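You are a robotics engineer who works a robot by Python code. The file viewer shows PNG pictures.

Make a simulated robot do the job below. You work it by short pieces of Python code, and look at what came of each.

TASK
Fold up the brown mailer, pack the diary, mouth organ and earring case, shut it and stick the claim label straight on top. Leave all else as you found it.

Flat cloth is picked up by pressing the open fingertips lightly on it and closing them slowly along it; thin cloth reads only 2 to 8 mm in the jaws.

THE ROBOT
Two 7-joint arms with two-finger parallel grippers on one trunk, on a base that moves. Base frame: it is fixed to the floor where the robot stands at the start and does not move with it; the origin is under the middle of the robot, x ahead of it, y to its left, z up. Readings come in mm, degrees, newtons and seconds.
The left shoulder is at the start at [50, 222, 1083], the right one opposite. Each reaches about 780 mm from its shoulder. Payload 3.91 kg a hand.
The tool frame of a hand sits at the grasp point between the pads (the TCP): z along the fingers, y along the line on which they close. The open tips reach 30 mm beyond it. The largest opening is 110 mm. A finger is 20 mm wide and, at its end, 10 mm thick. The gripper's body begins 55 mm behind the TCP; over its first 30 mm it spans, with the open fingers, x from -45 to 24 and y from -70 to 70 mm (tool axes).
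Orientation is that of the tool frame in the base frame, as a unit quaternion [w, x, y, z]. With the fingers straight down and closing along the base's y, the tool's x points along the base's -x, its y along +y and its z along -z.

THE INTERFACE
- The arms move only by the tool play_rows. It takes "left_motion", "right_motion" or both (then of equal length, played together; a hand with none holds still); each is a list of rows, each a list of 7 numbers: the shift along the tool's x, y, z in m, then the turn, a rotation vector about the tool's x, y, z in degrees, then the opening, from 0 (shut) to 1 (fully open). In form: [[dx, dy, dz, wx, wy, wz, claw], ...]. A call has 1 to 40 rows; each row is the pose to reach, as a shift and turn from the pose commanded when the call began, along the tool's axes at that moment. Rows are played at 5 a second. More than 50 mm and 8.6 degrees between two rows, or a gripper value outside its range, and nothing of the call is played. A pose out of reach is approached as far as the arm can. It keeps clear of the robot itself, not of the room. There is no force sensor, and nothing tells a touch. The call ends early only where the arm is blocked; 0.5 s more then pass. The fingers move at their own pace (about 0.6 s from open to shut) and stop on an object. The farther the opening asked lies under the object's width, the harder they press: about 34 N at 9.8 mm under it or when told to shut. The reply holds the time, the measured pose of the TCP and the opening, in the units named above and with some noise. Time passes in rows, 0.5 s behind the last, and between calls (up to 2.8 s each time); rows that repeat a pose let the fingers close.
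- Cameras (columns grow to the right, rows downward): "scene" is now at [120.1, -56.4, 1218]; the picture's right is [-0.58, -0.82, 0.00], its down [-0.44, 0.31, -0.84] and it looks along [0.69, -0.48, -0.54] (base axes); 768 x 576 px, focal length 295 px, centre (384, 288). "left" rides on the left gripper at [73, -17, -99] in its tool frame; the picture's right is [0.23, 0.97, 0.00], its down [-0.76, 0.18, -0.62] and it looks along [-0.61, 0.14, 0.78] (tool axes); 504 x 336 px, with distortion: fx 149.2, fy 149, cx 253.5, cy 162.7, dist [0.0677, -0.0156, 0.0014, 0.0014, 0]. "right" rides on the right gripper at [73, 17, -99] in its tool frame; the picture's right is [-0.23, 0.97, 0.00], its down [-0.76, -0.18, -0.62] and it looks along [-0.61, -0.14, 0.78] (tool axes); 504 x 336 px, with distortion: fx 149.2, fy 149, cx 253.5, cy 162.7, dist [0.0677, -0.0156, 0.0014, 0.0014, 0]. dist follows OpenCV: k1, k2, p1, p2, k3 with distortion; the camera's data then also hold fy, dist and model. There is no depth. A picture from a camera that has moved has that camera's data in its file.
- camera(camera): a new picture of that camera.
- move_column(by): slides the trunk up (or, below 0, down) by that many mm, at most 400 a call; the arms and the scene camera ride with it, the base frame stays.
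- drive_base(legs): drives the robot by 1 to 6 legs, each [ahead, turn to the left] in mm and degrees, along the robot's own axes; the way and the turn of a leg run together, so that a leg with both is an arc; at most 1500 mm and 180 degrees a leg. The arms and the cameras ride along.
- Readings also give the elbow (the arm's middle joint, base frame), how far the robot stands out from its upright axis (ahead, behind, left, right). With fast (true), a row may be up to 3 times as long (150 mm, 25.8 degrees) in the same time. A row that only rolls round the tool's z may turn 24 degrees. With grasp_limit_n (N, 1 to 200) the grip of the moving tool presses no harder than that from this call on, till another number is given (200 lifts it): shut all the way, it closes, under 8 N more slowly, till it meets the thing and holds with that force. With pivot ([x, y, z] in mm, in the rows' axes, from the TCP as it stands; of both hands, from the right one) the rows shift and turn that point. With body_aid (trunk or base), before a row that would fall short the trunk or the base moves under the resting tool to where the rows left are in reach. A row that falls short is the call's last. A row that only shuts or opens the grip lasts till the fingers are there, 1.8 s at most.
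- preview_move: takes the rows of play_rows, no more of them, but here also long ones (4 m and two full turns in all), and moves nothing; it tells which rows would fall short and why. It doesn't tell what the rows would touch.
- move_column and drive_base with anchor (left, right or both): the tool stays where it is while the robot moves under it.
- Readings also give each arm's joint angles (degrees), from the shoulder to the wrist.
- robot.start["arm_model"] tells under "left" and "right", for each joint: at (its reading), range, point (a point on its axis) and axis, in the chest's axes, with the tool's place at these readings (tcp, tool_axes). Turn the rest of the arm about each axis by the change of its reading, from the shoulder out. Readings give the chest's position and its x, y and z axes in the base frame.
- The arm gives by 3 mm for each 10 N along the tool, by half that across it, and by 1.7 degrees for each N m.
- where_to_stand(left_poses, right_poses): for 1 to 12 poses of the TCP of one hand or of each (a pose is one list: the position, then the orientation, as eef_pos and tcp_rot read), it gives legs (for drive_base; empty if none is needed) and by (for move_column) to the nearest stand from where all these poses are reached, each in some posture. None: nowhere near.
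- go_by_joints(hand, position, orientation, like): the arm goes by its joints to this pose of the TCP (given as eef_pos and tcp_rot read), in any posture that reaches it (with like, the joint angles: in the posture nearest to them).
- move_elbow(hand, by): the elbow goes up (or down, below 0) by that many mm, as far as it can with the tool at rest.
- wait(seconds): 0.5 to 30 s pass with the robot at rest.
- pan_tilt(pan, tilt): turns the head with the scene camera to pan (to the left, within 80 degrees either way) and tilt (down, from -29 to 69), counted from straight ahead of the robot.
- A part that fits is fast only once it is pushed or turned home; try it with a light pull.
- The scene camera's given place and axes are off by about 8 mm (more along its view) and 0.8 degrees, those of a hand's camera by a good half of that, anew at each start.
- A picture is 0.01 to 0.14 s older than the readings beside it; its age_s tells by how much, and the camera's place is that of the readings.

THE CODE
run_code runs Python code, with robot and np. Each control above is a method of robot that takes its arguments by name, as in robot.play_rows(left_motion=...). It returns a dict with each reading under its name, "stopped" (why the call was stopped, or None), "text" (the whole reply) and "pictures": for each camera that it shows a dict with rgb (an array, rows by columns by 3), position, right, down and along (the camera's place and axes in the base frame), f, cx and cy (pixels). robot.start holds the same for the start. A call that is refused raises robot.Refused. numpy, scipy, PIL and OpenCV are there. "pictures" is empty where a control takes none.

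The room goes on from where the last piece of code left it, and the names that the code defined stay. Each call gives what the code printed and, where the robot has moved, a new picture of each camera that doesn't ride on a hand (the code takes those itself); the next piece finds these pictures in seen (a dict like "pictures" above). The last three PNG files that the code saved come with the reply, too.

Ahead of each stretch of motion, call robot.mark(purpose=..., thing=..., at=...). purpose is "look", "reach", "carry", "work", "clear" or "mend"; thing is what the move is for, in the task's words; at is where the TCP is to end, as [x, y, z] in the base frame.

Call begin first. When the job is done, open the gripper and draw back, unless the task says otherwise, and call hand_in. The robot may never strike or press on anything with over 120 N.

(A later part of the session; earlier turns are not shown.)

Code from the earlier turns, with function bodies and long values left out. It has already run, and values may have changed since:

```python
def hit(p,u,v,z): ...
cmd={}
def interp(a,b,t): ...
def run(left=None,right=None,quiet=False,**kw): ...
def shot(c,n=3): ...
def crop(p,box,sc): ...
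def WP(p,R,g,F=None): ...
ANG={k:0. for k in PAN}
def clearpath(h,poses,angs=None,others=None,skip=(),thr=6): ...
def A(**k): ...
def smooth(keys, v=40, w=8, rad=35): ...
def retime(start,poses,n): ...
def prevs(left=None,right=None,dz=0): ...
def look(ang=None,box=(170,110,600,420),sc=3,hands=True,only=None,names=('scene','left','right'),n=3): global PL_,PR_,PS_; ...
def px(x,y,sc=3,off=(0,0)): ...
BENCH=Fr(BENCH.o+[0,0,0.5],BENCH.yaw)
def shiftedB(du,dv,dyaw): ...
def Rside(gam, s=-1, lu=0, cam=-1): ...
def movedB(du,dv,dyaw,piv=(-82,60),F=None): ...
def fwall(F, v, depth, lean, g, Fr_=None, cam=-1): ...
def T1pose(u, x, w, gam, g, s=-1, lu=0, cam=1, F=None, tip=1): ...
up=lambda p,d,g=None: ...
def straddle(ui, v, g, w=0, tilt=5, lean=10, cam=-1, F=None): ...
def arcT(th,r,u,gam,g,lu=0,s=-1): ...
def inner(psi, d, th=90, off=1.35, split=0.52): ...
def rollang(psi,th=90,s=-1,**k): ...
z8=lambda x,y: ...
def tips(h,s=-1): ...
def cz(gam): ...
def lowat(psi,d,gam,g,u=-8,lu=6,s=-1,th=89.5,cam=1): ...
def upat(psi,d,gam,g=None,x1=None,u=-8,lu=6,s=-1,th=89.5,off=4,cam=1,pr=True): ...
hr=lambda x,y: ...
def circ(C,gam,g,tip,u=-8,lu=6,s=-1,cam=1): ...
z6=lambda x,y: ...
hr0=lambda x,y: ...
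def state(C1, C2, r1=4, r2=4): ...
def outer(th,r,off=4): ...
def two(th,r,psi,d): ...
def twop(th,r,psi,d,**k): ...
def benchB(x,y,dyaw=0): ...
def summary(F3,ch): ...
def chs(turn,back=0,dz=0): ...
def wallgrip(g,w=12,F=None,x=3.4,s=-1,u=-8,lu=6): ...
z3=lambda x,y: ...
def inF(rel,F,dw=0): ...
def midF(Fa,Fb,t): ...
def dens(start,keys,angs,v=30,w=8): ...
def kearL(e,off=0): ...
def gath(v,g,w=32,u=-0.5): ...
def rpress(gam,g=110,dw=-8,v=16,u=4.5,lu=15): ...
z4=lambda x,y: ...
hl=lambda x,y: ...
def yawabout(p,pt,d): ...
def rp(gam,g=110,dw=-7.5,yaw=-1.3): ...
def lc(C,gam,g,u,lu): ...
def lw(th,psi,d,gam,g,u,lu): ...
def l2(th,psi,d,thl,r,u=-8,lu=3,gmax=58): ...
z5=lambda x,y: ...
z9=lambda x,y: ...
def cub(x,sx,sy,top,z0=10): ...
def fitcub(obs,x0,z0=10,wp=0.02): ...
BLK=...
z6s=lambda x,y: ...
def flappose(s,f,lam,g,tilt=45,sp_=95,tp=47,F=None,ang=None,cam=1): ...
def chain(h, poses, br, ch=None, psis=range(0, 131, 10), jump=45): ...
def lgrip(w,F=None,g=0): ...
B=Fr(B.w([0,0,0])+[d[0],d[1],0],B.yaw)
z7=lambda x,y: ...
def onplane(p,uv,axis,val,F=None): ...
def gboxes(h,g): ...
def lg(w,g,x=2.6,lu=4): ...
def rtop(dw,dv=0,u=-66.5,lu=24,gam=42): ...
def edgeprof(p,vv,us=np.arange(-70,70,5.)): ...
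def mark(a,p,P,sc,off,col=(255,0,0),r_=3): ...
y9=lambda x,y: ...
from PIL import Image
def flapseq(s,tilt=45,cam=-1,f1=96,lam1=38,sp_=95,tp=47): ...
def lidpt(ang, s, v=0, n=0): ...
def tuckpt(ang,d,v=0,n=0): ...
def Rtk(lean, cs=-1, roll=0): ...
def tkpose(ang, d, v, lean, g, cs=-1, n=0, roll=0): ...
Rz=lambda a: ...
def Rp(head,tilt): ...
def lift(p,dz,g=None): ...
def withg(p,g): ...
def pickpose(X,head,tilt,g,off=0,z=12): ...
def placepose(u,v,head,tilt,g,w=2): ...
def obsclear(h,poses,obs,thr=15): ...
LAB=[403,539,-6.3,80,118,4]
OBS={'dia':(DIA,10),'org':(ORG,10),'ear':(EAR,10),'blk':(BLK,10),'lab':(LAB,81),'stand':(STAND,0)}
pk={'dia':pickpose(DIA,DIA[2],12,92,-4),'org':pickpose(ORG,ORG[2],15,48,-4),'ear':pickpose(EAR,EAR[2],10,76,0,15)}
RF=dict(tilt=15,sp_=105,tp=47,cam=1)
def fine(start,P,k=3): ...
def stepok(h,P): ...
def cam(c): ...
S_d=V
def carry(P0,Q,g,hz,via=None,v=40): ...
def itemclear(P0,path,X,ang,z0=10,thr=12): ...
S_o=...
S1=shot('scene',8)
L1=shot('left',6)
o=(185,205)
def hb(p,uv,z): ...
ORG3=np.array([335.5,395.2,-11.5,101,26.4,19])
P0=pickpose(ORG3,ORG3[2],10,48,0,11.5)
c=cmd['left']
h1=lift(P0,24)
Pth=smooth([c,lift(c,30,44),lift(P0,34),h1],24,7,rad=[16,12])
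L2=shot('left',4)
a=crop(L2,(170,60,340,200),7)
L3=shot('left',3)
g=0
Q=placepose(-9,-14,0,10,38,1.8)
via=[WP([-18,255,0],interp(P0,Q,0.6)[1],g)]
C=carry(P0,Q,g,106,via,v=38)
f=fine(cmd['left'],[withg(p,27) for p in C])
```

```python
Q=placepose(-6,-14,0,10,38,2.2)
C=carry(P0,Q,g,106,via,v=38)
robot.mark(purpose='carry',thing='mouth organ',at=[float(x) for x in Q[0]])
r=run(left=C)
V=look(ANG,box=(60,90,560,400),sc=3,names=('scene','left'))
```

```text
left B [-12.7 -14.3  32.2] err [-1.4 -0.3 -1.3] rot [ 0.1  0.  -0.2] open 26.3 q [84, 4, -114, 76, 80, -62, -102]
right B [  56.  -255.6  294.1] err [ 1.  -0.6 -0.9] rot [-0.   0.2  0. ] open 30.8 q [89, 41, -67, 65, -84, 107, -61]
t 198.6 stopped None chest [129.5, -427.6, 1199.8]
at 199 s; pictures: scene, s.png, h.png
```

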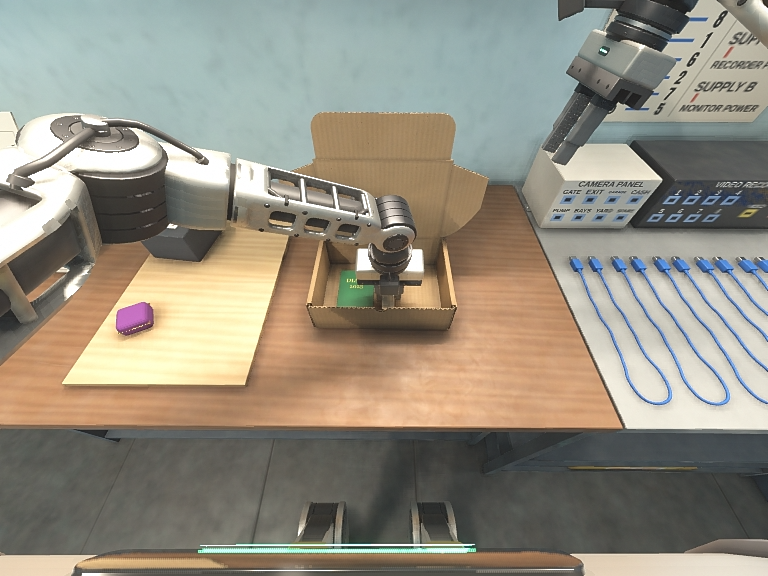

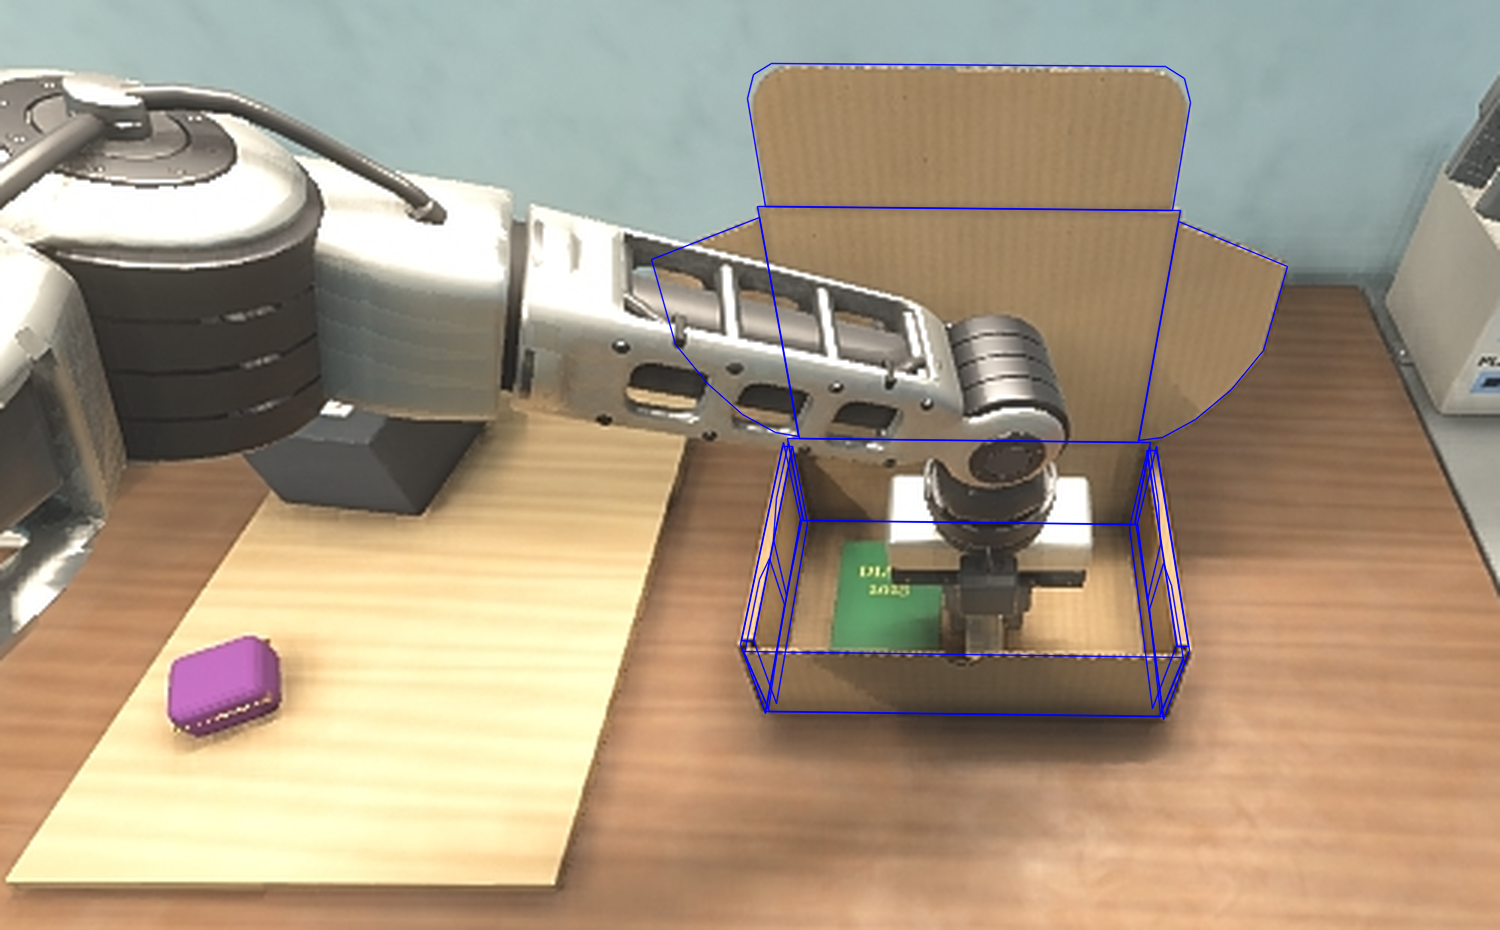

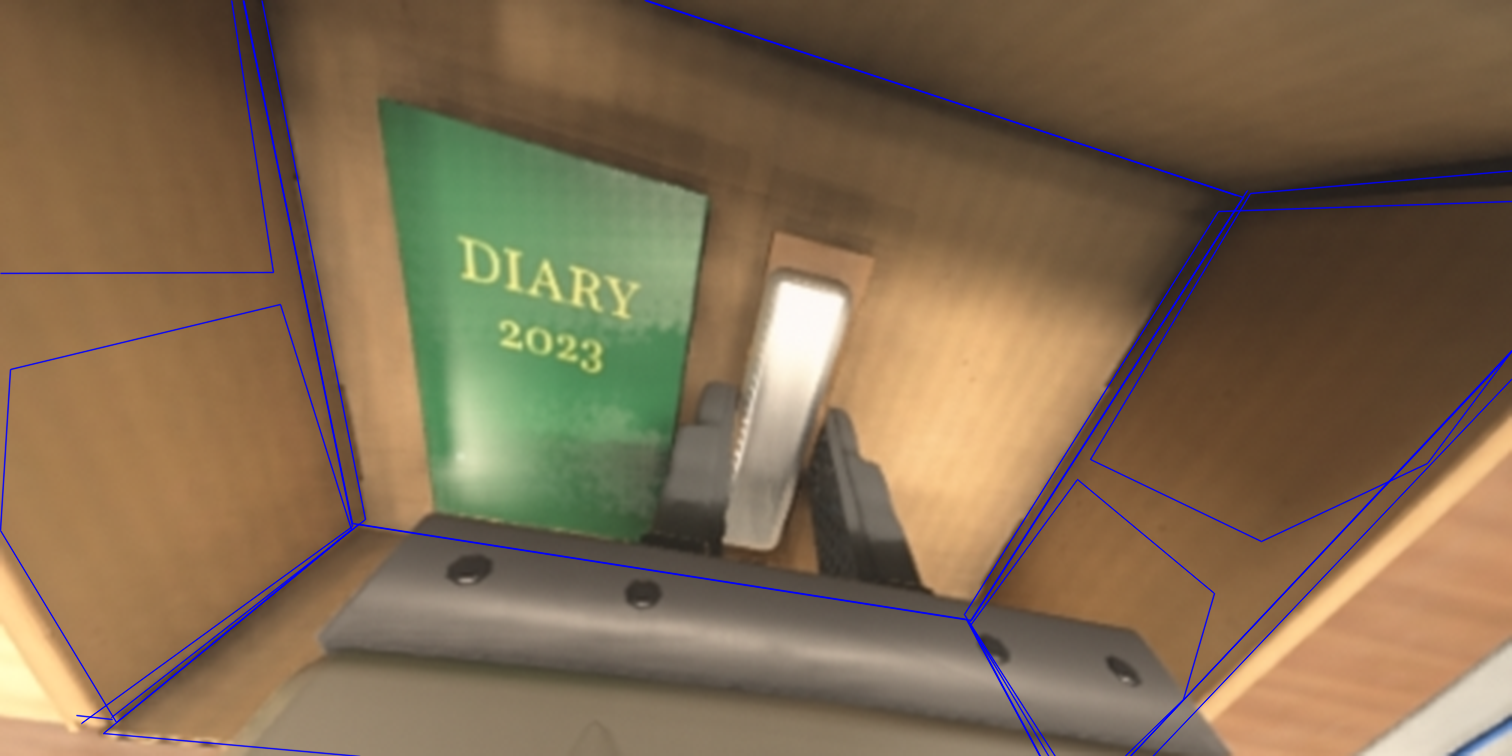

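```python
S_in=V
for uv in((540,174),(628,25)): print([hb(S_d['left'],px(*uv),z).round(1)[:2].tolist() for z in(20,23,26)])
EAR2=np.array([178.5,512.5,27,50,52,28.])
pk['ear']=pickpose(EAR2,27,10,80,0,14)
hov=lift(pk['ear'],55)
c0=withg(cmd['left'],37)
a1=lift(c0,104); a2=interp(a1,hov,0.5); a2=(np.array([a2[0][0],a2[0][1],a1[0][2]]),a2[1],a2[2])
Pth=[c0]+smooth([c0,a1,a2,hov],44,8,rad=[30,90])
f=fine(cmd['left'],Pth); clearpath('left',f,A(),cmd['right'],thr=14); obsclear('left',f,{k:OBS[k] for k in('ear','blk','lab','stand')},25); print(stepok('left',Pth),len(Pth))
t=prevs(left=Pth); print(t)
if 'every row' in t:
    robot.mark(purpose='reach',thing='earring case',at=[float(x) for x in hov[0]])
    r=run(left=Pth)
    V=look(ANG,box=(60,90,560,400),sc=3,names=('scene',)); V['left']=shot('left',4); S_e=V
    a=crop(V['left'],(0,0,504,252),3)
    mark(a,V['left'],[cub(EAR2,sx,sy,0.5) for sx in(-1,1) for sy in(-1,1)],3,(0,0))
    Image.fromarray(a).save('l.png')
    a=crop(V['left'],(200,80,310,190),9)
    mark(a,V['left'],[cub(EAR2,sx,sy,0.5) for sx in(-1,1) for sy in(-1,1)],9,(200,80))
    Image.fromarray(a).save('z.png')
```

```text
[[165.7, 479.2], [166.5, 478.5], [167.3, 477.7]]
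[[212.1, 501.8], [212.2, 500.7], [212.3, 499.7]]
left clear: {('tip+', 'bench'): (4.9, 2), ('tip-', 'bench'): (4.9, 2), ('tip+', 'base'): (2.5, 2), ('tip-', 'base'): (2.5, 2), ('cam', 'lid'): (10.0, 0)}
left obs: {}
[43.4  2.5] 14
every row is in reach
left B [-85.3 448.8  97. ] err [ 0.6  0.1 -0.6] rot [ 0.   0.1 -0.2] open 79.9 q [100, 80, -120, 104, 78, -64, -127]
right B [  56.  -255.8  294. ] err [ 1.  -0.8 -1. ] rot [-0.   0.2  0. ] open 30.8 q [89, 41, -68, 66, -84, 106, -61]
t 202.3 stopped None chest [130.4, -426.6, 1203.6]
at 202 s; pictures: scene, s.png, l.png, z.png
```

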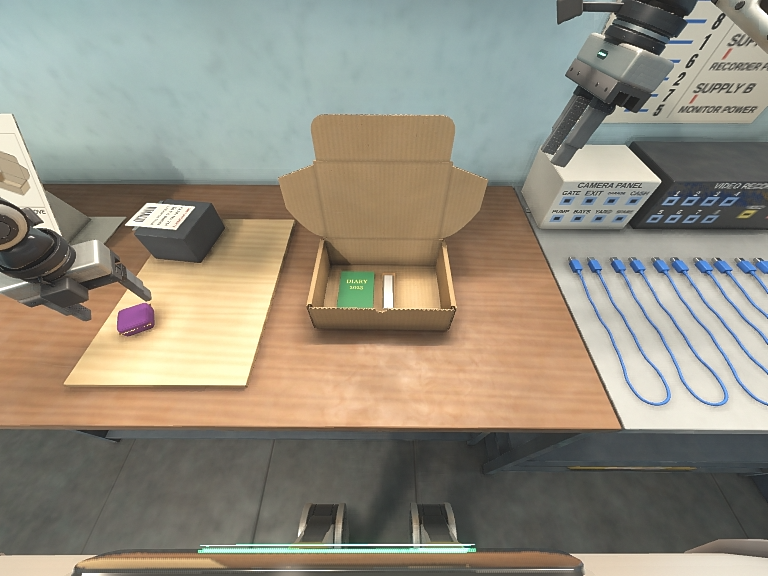

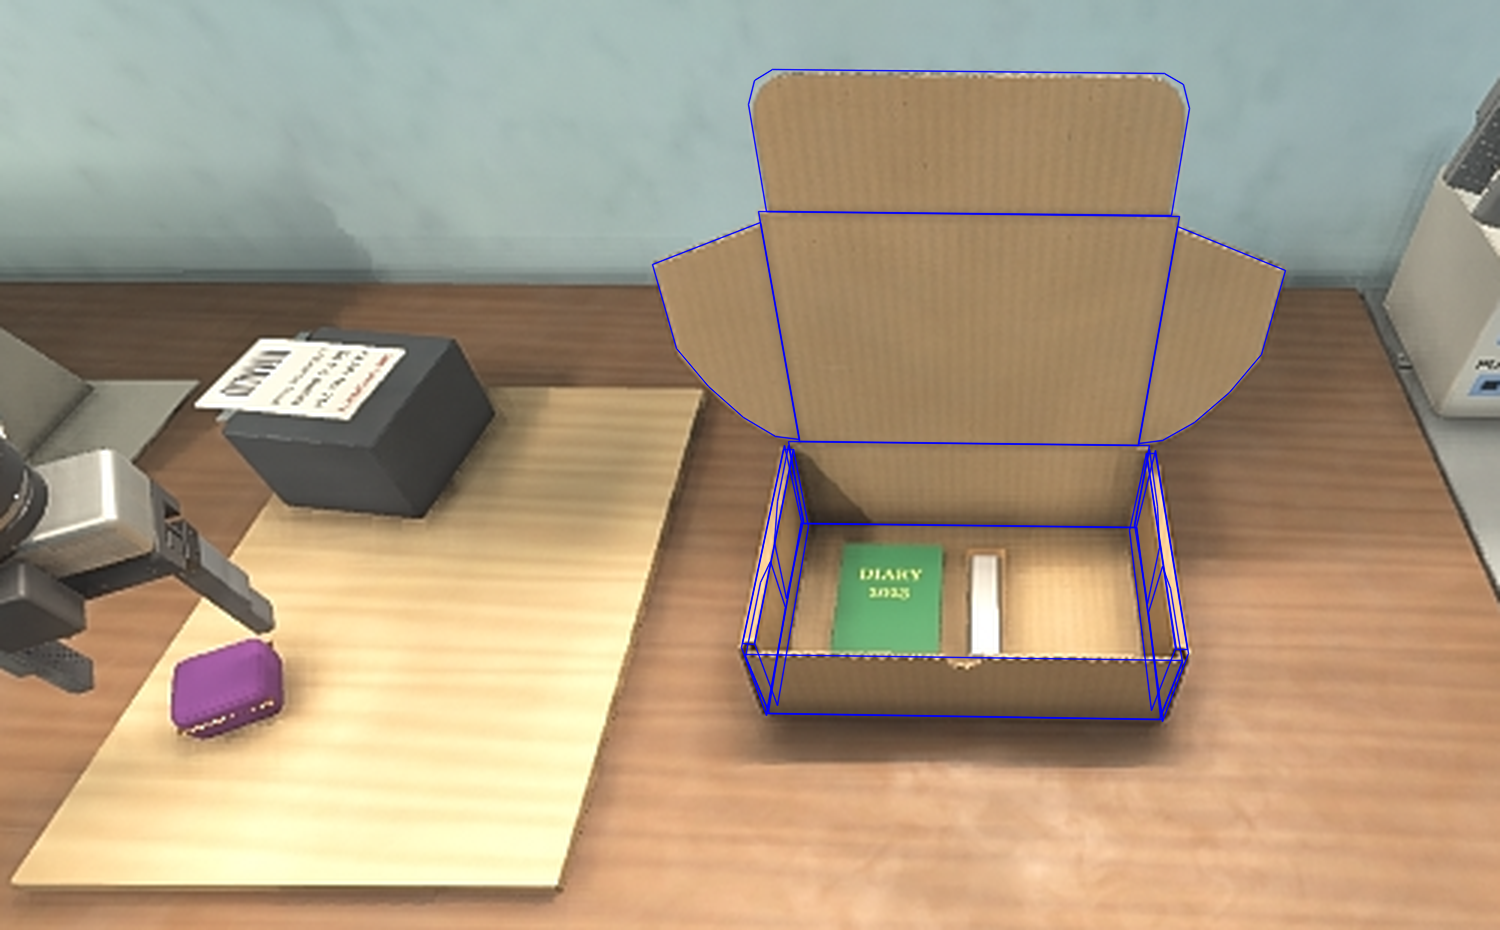

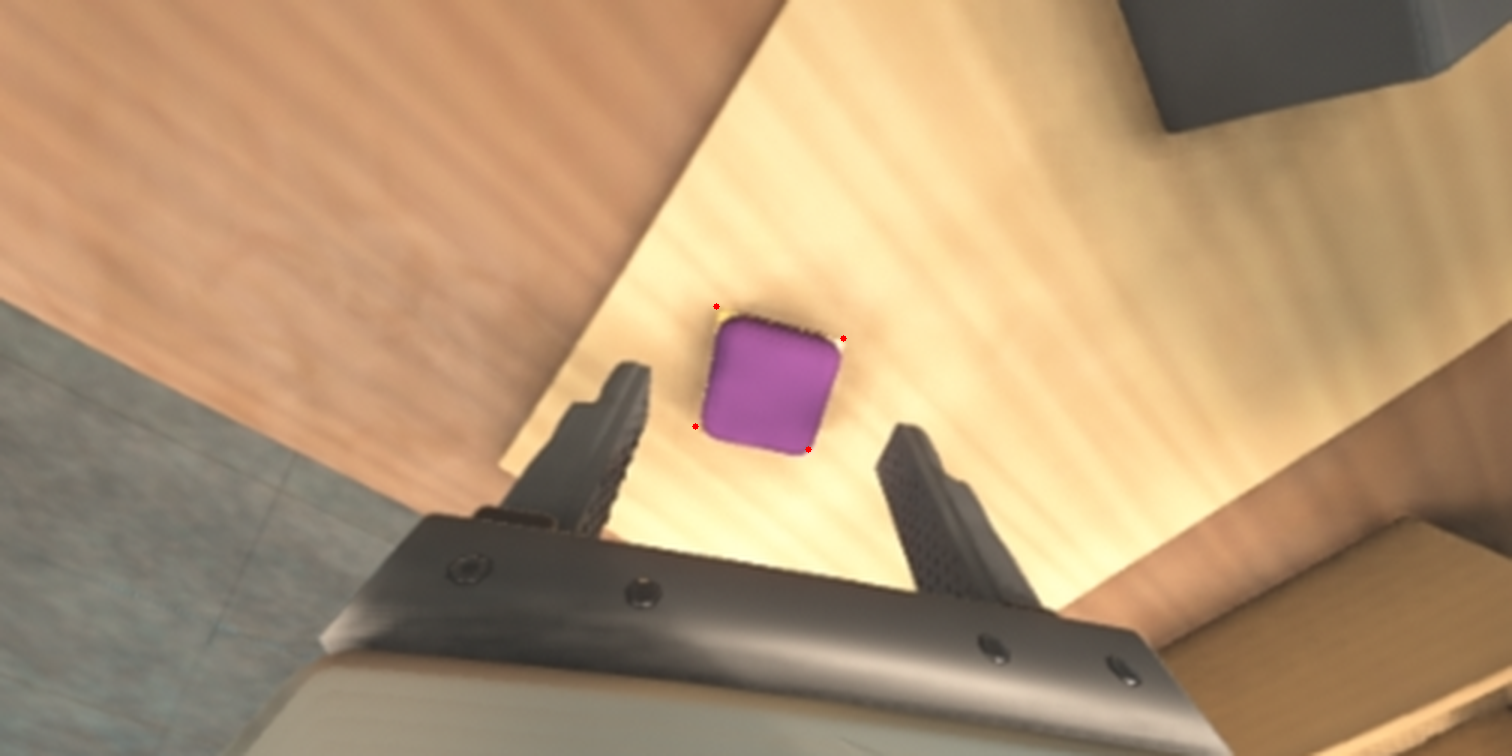

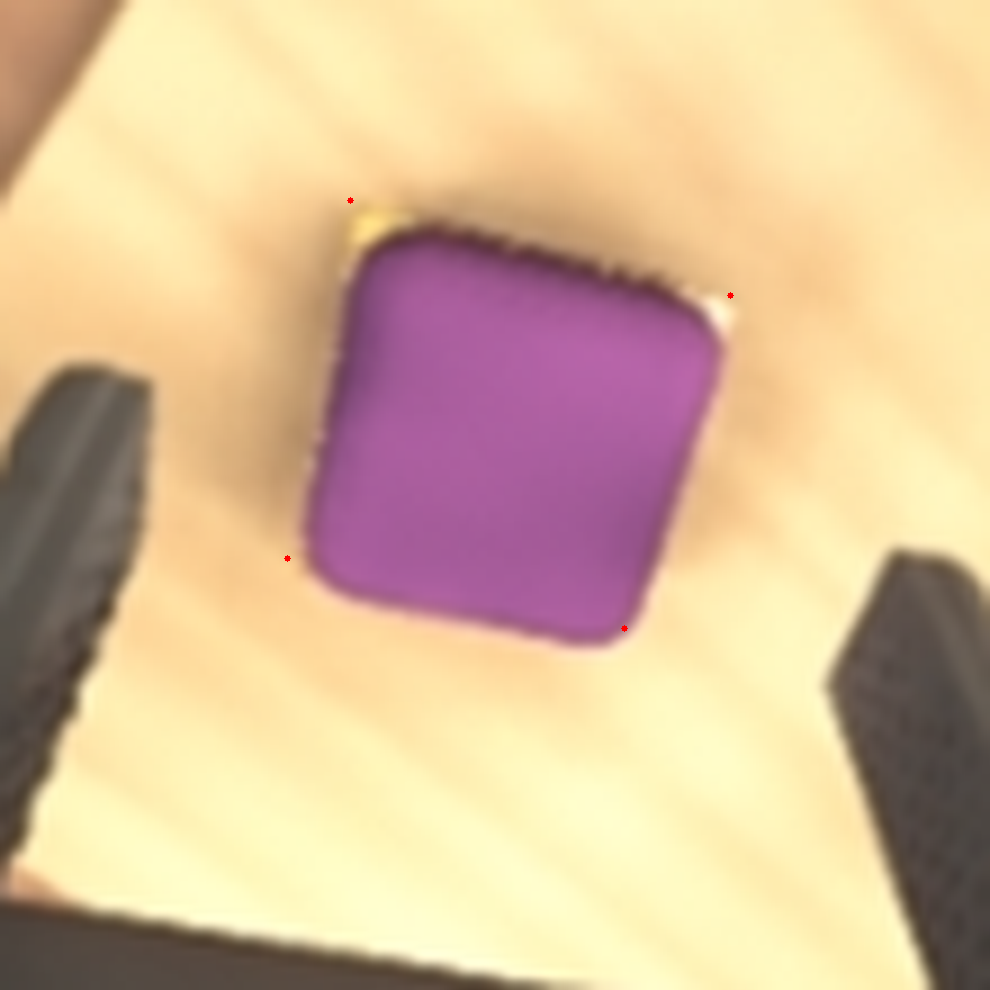

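```python
EAR2=np.array([177.6,511.4,27,51,51,28.])
P0=pickpose(EAR2,27,0,80,0,14)
c=cmd['left']
rows=[withg(interp(c,lift(P0,8),t),gg) for t,gg in((0.45,78),(0.85,74))]+[lift(P0,2,70),withg(P0,66),withg(P0,0)]
obsclear('left',fine(c,rows[:-1]),{'ear':(EAR2,10)},25); print(stepok('left',rows))
g=0; Q=placepose(-4,-68,90,0,66,4.4)
C=carry(P0,Q,g,110,v=42)
f=fine(P0,[withg(p,52) for p in C]); clearpath('left',f,A(),cmd['right'],thr=20); itemclear(P0,f,EAR2,A(),thr=25); print(len(C))
t=prevs(left=rows+C); print(t)
if 'every row' in t:
    robot.mark(purpose='reach',thing='earring case',at=[float(x) for x in P0[0]])
    r=run(left=rows,grasp_limit_n=16)
    L3=shot('left',3); Image.fromarray(crop(L3,(170,60,340,200),6)).save('l.png')
```

```text
left obs: {('tip+', 'ear'): (7.5, 11), ('tip-', 'ear'): (7.5, 11), ('fin+', 'ear'): (7.6, 11), ('fin-', 'ear'): (7.6, 11)}
[21.8  4.5]
left clear: {('tip+', 'tray'): (17.4, 0), ('tip-', 'tray'): (17.4, 0), ('tip+', 'base'): (4.4, 56), ('tip-', 'base'): (4.4, 56), ('tip+', 'bench'): (7.1, 56), ('tip-', 'bench'): (7.1, 56), ('bulge', 'PR'): (17.4, 56), ('bulge', 'IR'): (17.4, 56)}
item: {'IR': (23.2, 55)} end w 0.4 u -29.0 22.0 v -94.0 -42.0
19
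every row is in reach
left B [-81.7 449.9  40.3] err [ 0.4 -0.  -1. ] rot [-0.2  0.2  0. ] open 49.6 q [91, 71, -121, 89, 91, -60, -136]
right B [  55.9 -255.5  294.1] err [ 0.9 -0.5 -0.9] rot [-0.   0.2  0. ] open 30.8 q [89, 41, -68, 66, -84, 106, -61]
t 204.7 stopped None chest [130.4, -426.5, 1203.6]
at 205 s; pictures: scene, l.png
```

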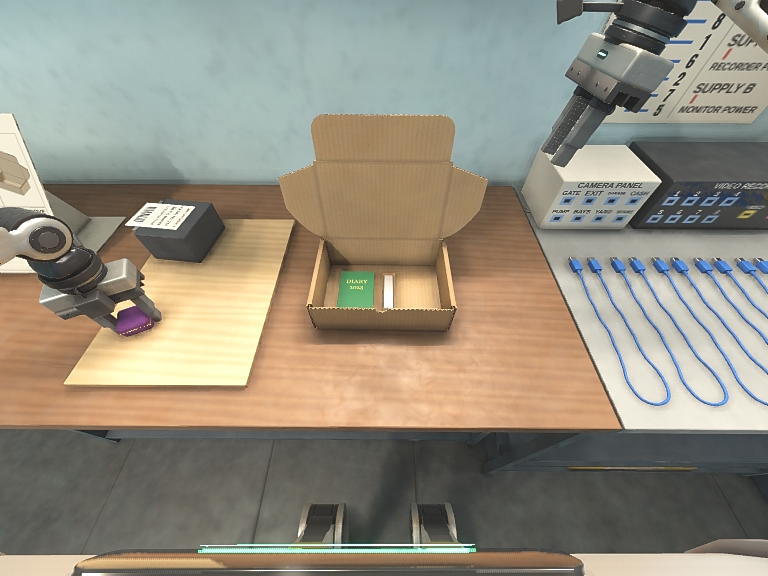

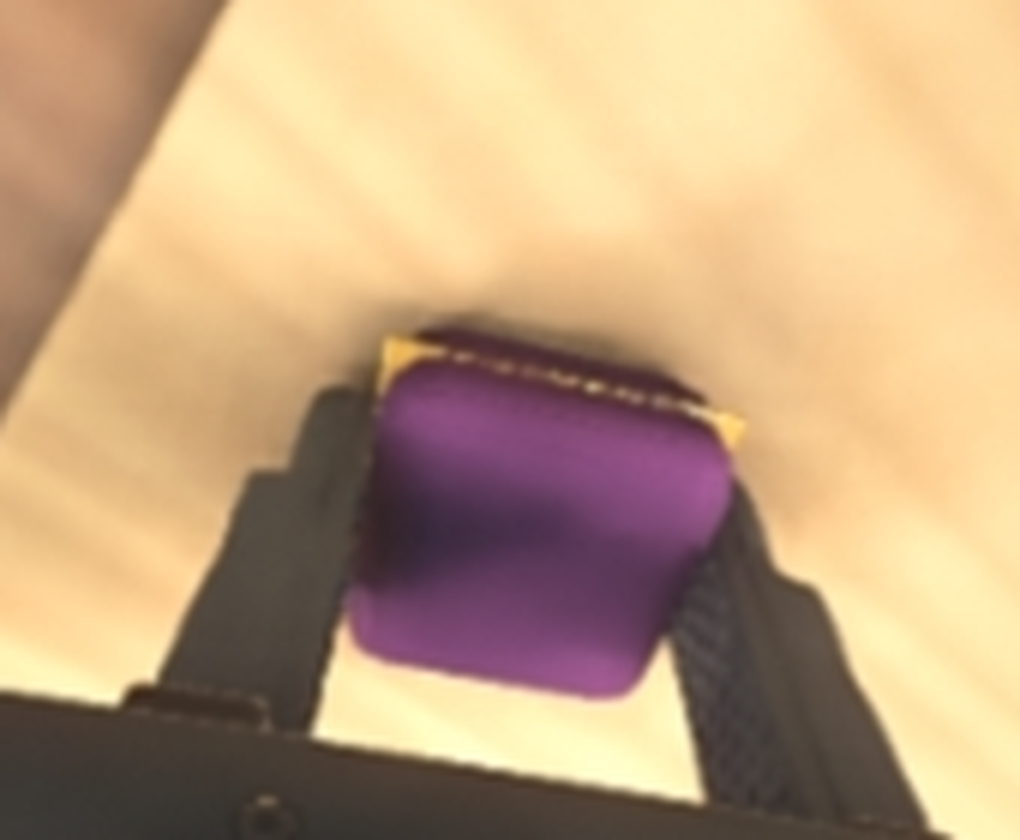

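```python
robot.mark(purpose='carry',thing='earring case',at=[float(x) for x in Q[0]])
r=run(left=C)
V=look(ANG,box=(220,90,550,360),sc=4)
```

```text
left B [ -5.4 -67.4  32.3] err [-1.4  0.6 -2.1] rot [ 0.1  0.3 -0. ] open 49.5 q [81, -10, -112, 51, 96, -68, -29]
right B [  55.9 -255.6  294. ] err [ 0.9 -0.6 -1. ] rot [-0.   0.2  0. ] open 30.8 q [89, 41, -68, 65, -84, 107, -61]
t 209.0 stopped None chest [130.6, -426.2, 1201.3]
at 209 s; pictures: scene, s.png, h.png
```

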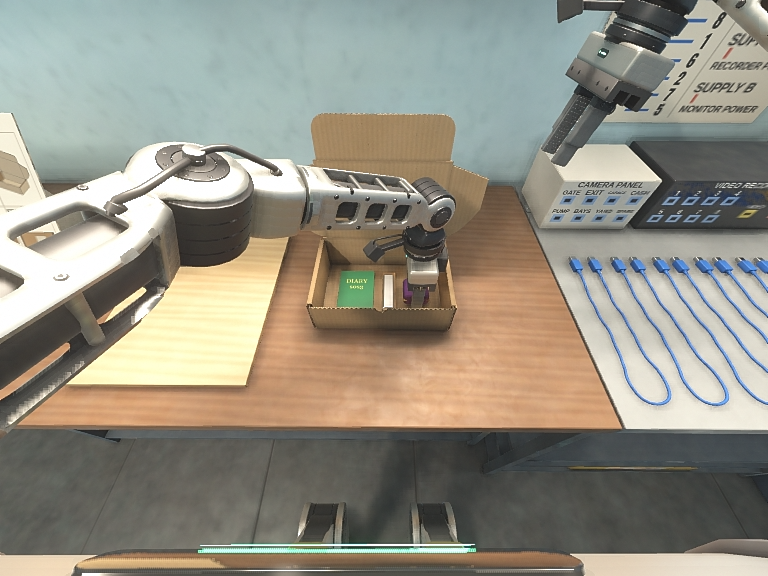

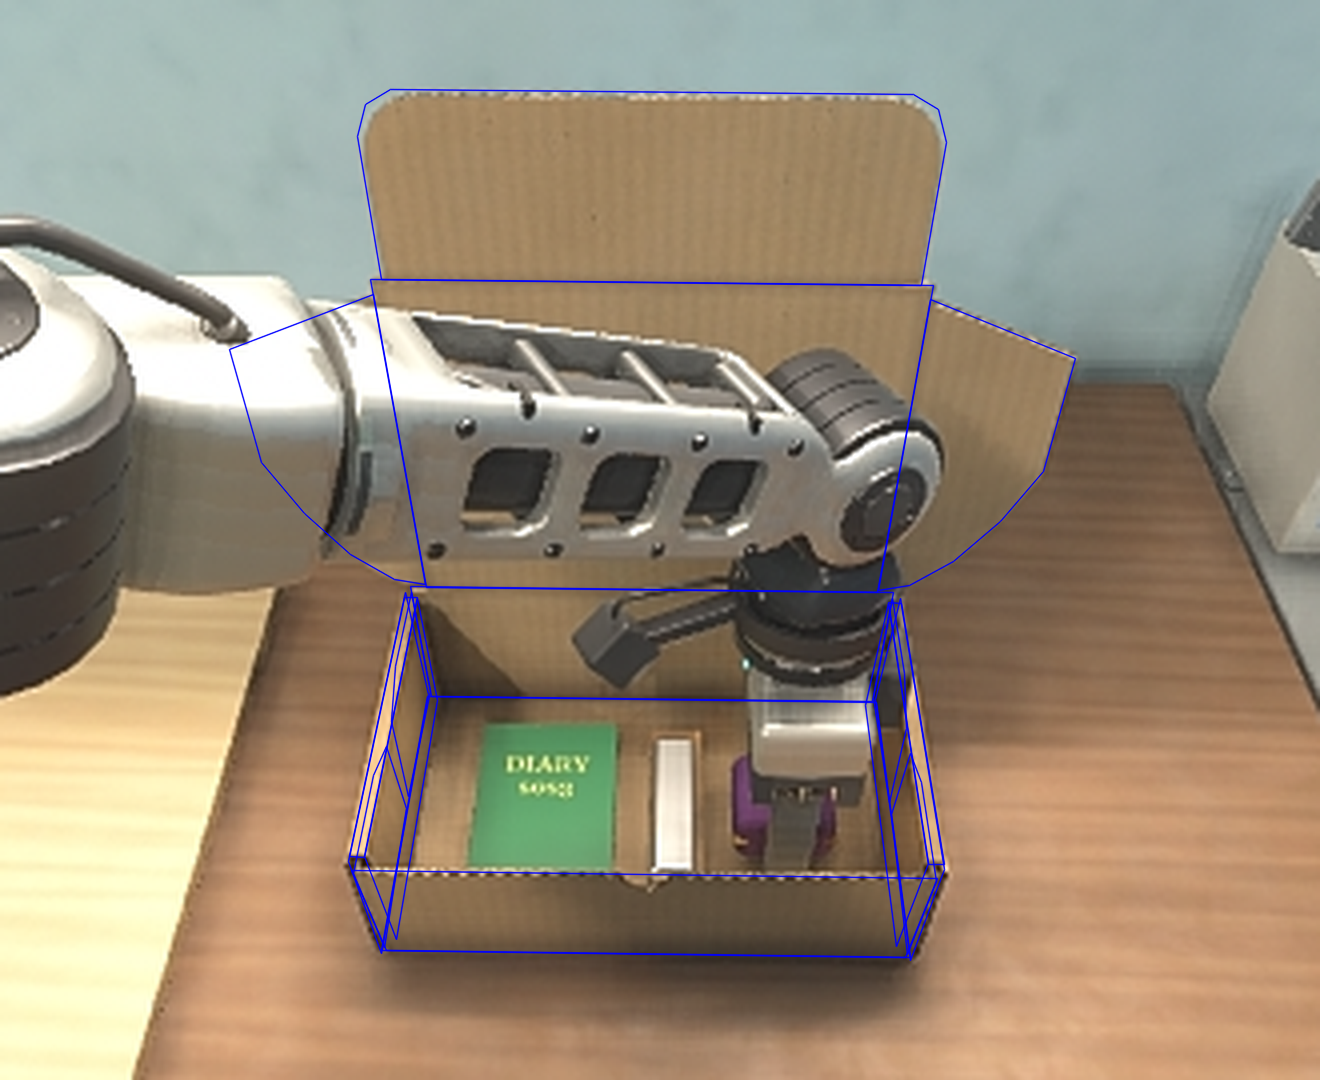

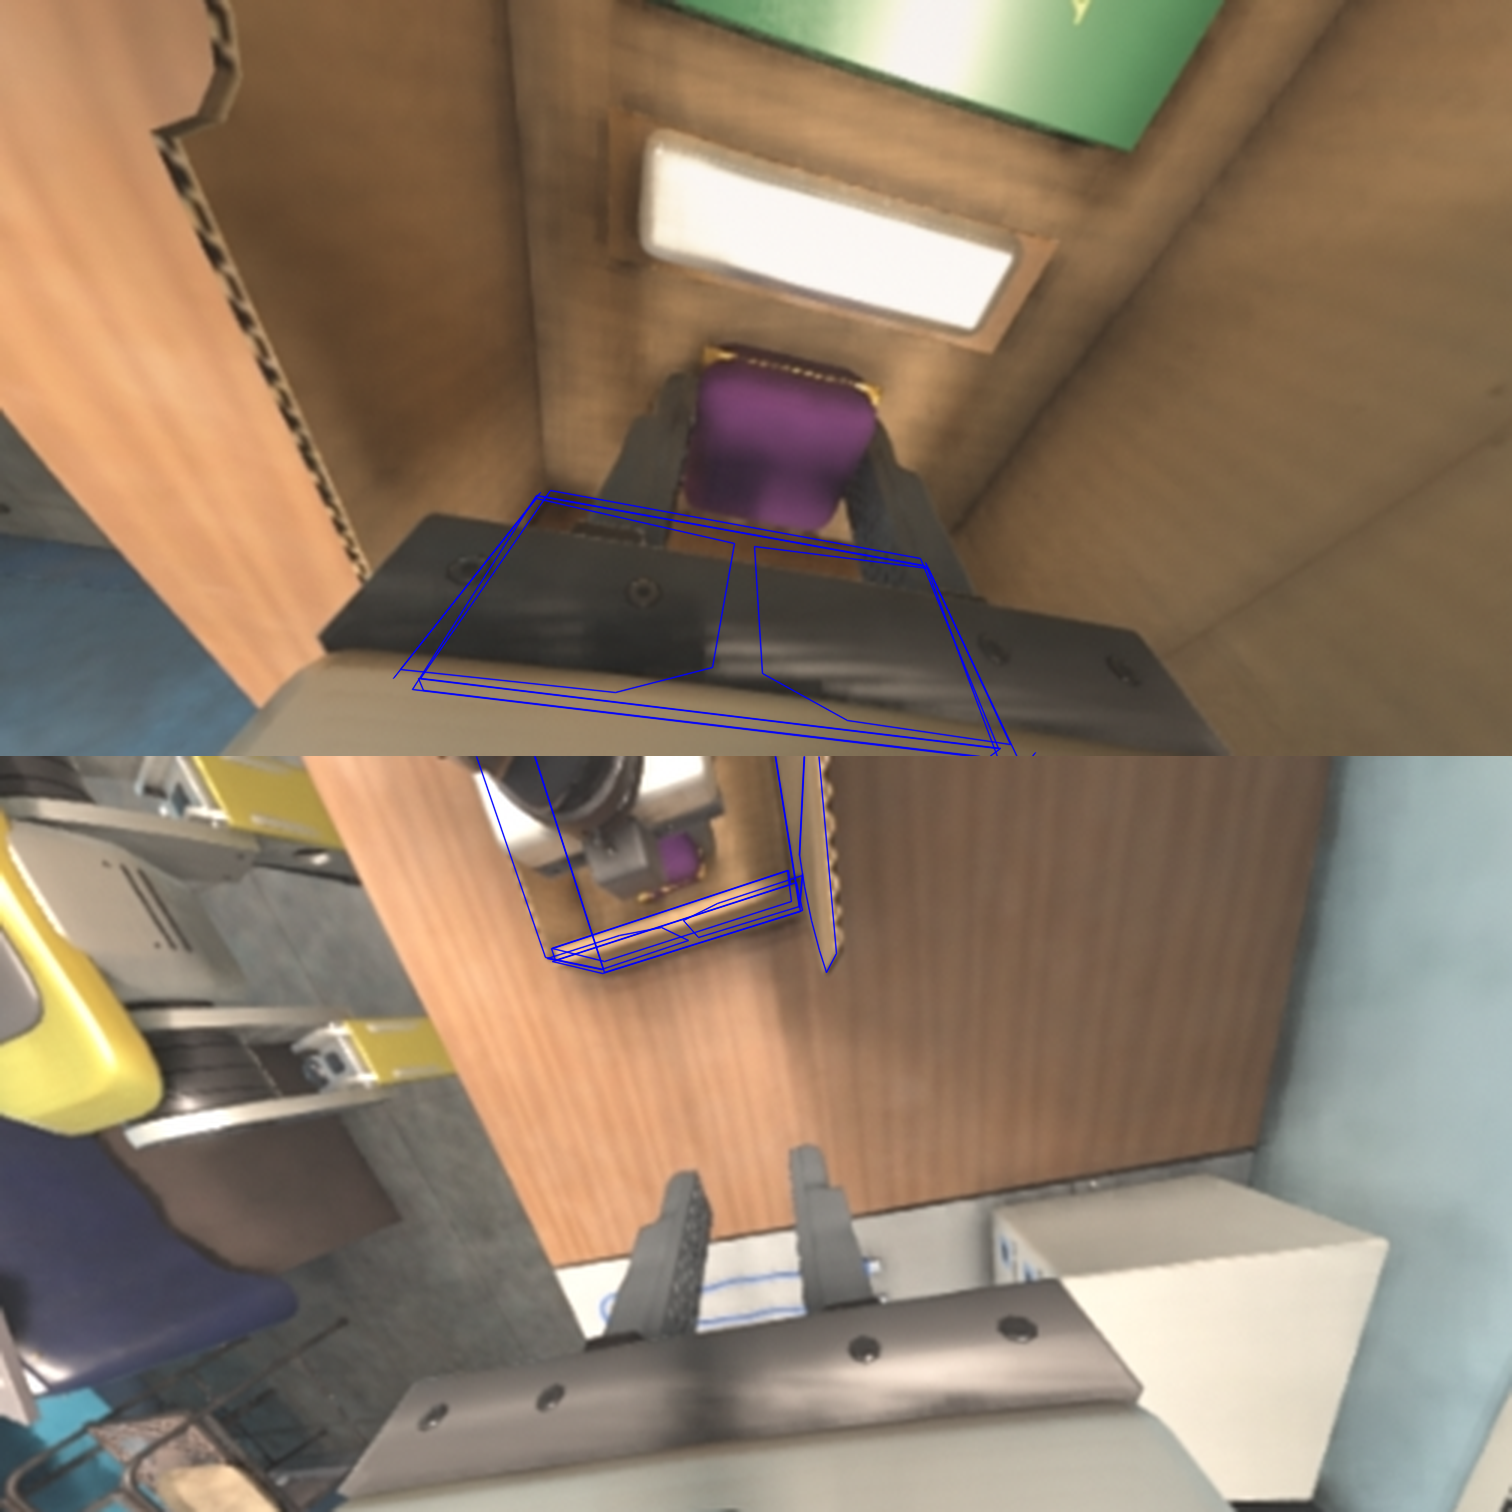

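```python
LF=dict(tilt=45,sp_=95,tp=47,cam=-1)
FP={'left':lambda f,l,g,**k:flappose(1,f,l,g,**LF,**k),'right':lambda f,l,g,**k:flappose(-1,f,l,g,**RF,**k)}
preL=up(FP['left'](0,0,30),50); preR=up(FP['right'](0,0,30),45)
c0=withg(cmd['left'],64); a1=lift(c0,100)
a3=up(FP['left'](0,0,32),78); a2=WP([5,150,225],interp(a1,a3,0.6)[1],45)
PLt=[c0]+smooth([c0,a1,a2,a3,preL],42,8,rad=[35,80,18])
r0=cmd['right']; b1=up(FP['right'](0,0,30),72)
PRt=retime(r0,smooth([r0,b1,preR],10,3,rad=14),6); PRt=[r0]*(len(PLt)-6)+PRt
fl,fr=fine(cmd['left'],PLt),fine(r0,PRt)
clearpath('left',fl,A(),fr,thr=16); clearpath('right',fr,A(),thr=16); obsclear('left',fl,{k:OBS[k] for k in('blk','lab','stand')},40)
print(len(PLt),stepok('left',PLt),stepok('right',PRt))
fs=[(f,0) for f in np.linspace(0,96,7)]+[(96,l) for l in(13,26,38)]
SL_=[FP['left'](f,l,0) for f,l in fs]; SR_=[FP['right'](f,l,0) for f,l in fs]
T=[tkpose(A(lid=38,tuck=t),40,65,0,55,1) for t in np.linspace(0,102,5)]
ex=up(SR_[-1],60,25); mid=(T[0][0]+B.R.apply([10,-80,35]),T[0][1],55)
print(prevs(PLt[1::3]+[PLt[-1]]+SL_,PRt[1::3]+[PRt[-1]]+SR_+[ex,mid]+T))
```

```text
left clear: {('tip+', 'bench'): (7.1, 0), ('tip-', 'bench'): (7.1, 0), ('tip+', 'base'): (4.4, 0), ('tip-', 'base'): (4.4, 0), ('tip+', 'DL'): (11.7, 32)}
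right clear: {}
left obs: {}
13 [39.6  7.5] [17.7  0. ]
every row is in reach
at 209 s; pictures: scene
```

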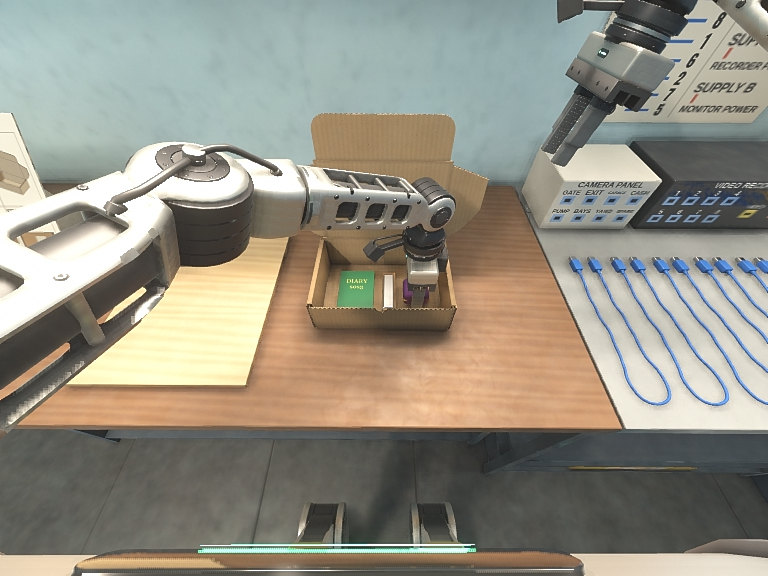

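```python
robot.mark(purpose='reach',thing="mailer's lid flaps",at=[float(x) for x in preL[0]])
r=run(PLt,PRt,grasp_limit_n=200)
V=look(ANG,box=(220,40,550,360),sc=4); S_f=V
```

```text
left B [ 96.1 219.6 225.2] err [ 0.3  1.5 -1. ] rot [-0.1  0.1  0.1] open 30.5 q [85, 34, -83, 45, 130, -86, -81]
right B [  96.5 -180.6  251. ] err [-1.2  0.3 -1. ] rot [-0.2  0.2  0. ] open 30.8 q [87, 26, -70, 52, -88, 100, -62]
t 212.4 stopped None chest [129.5, -426.6, 1203.7]
at 212 s; pictures: scene, s.png, h.png
```

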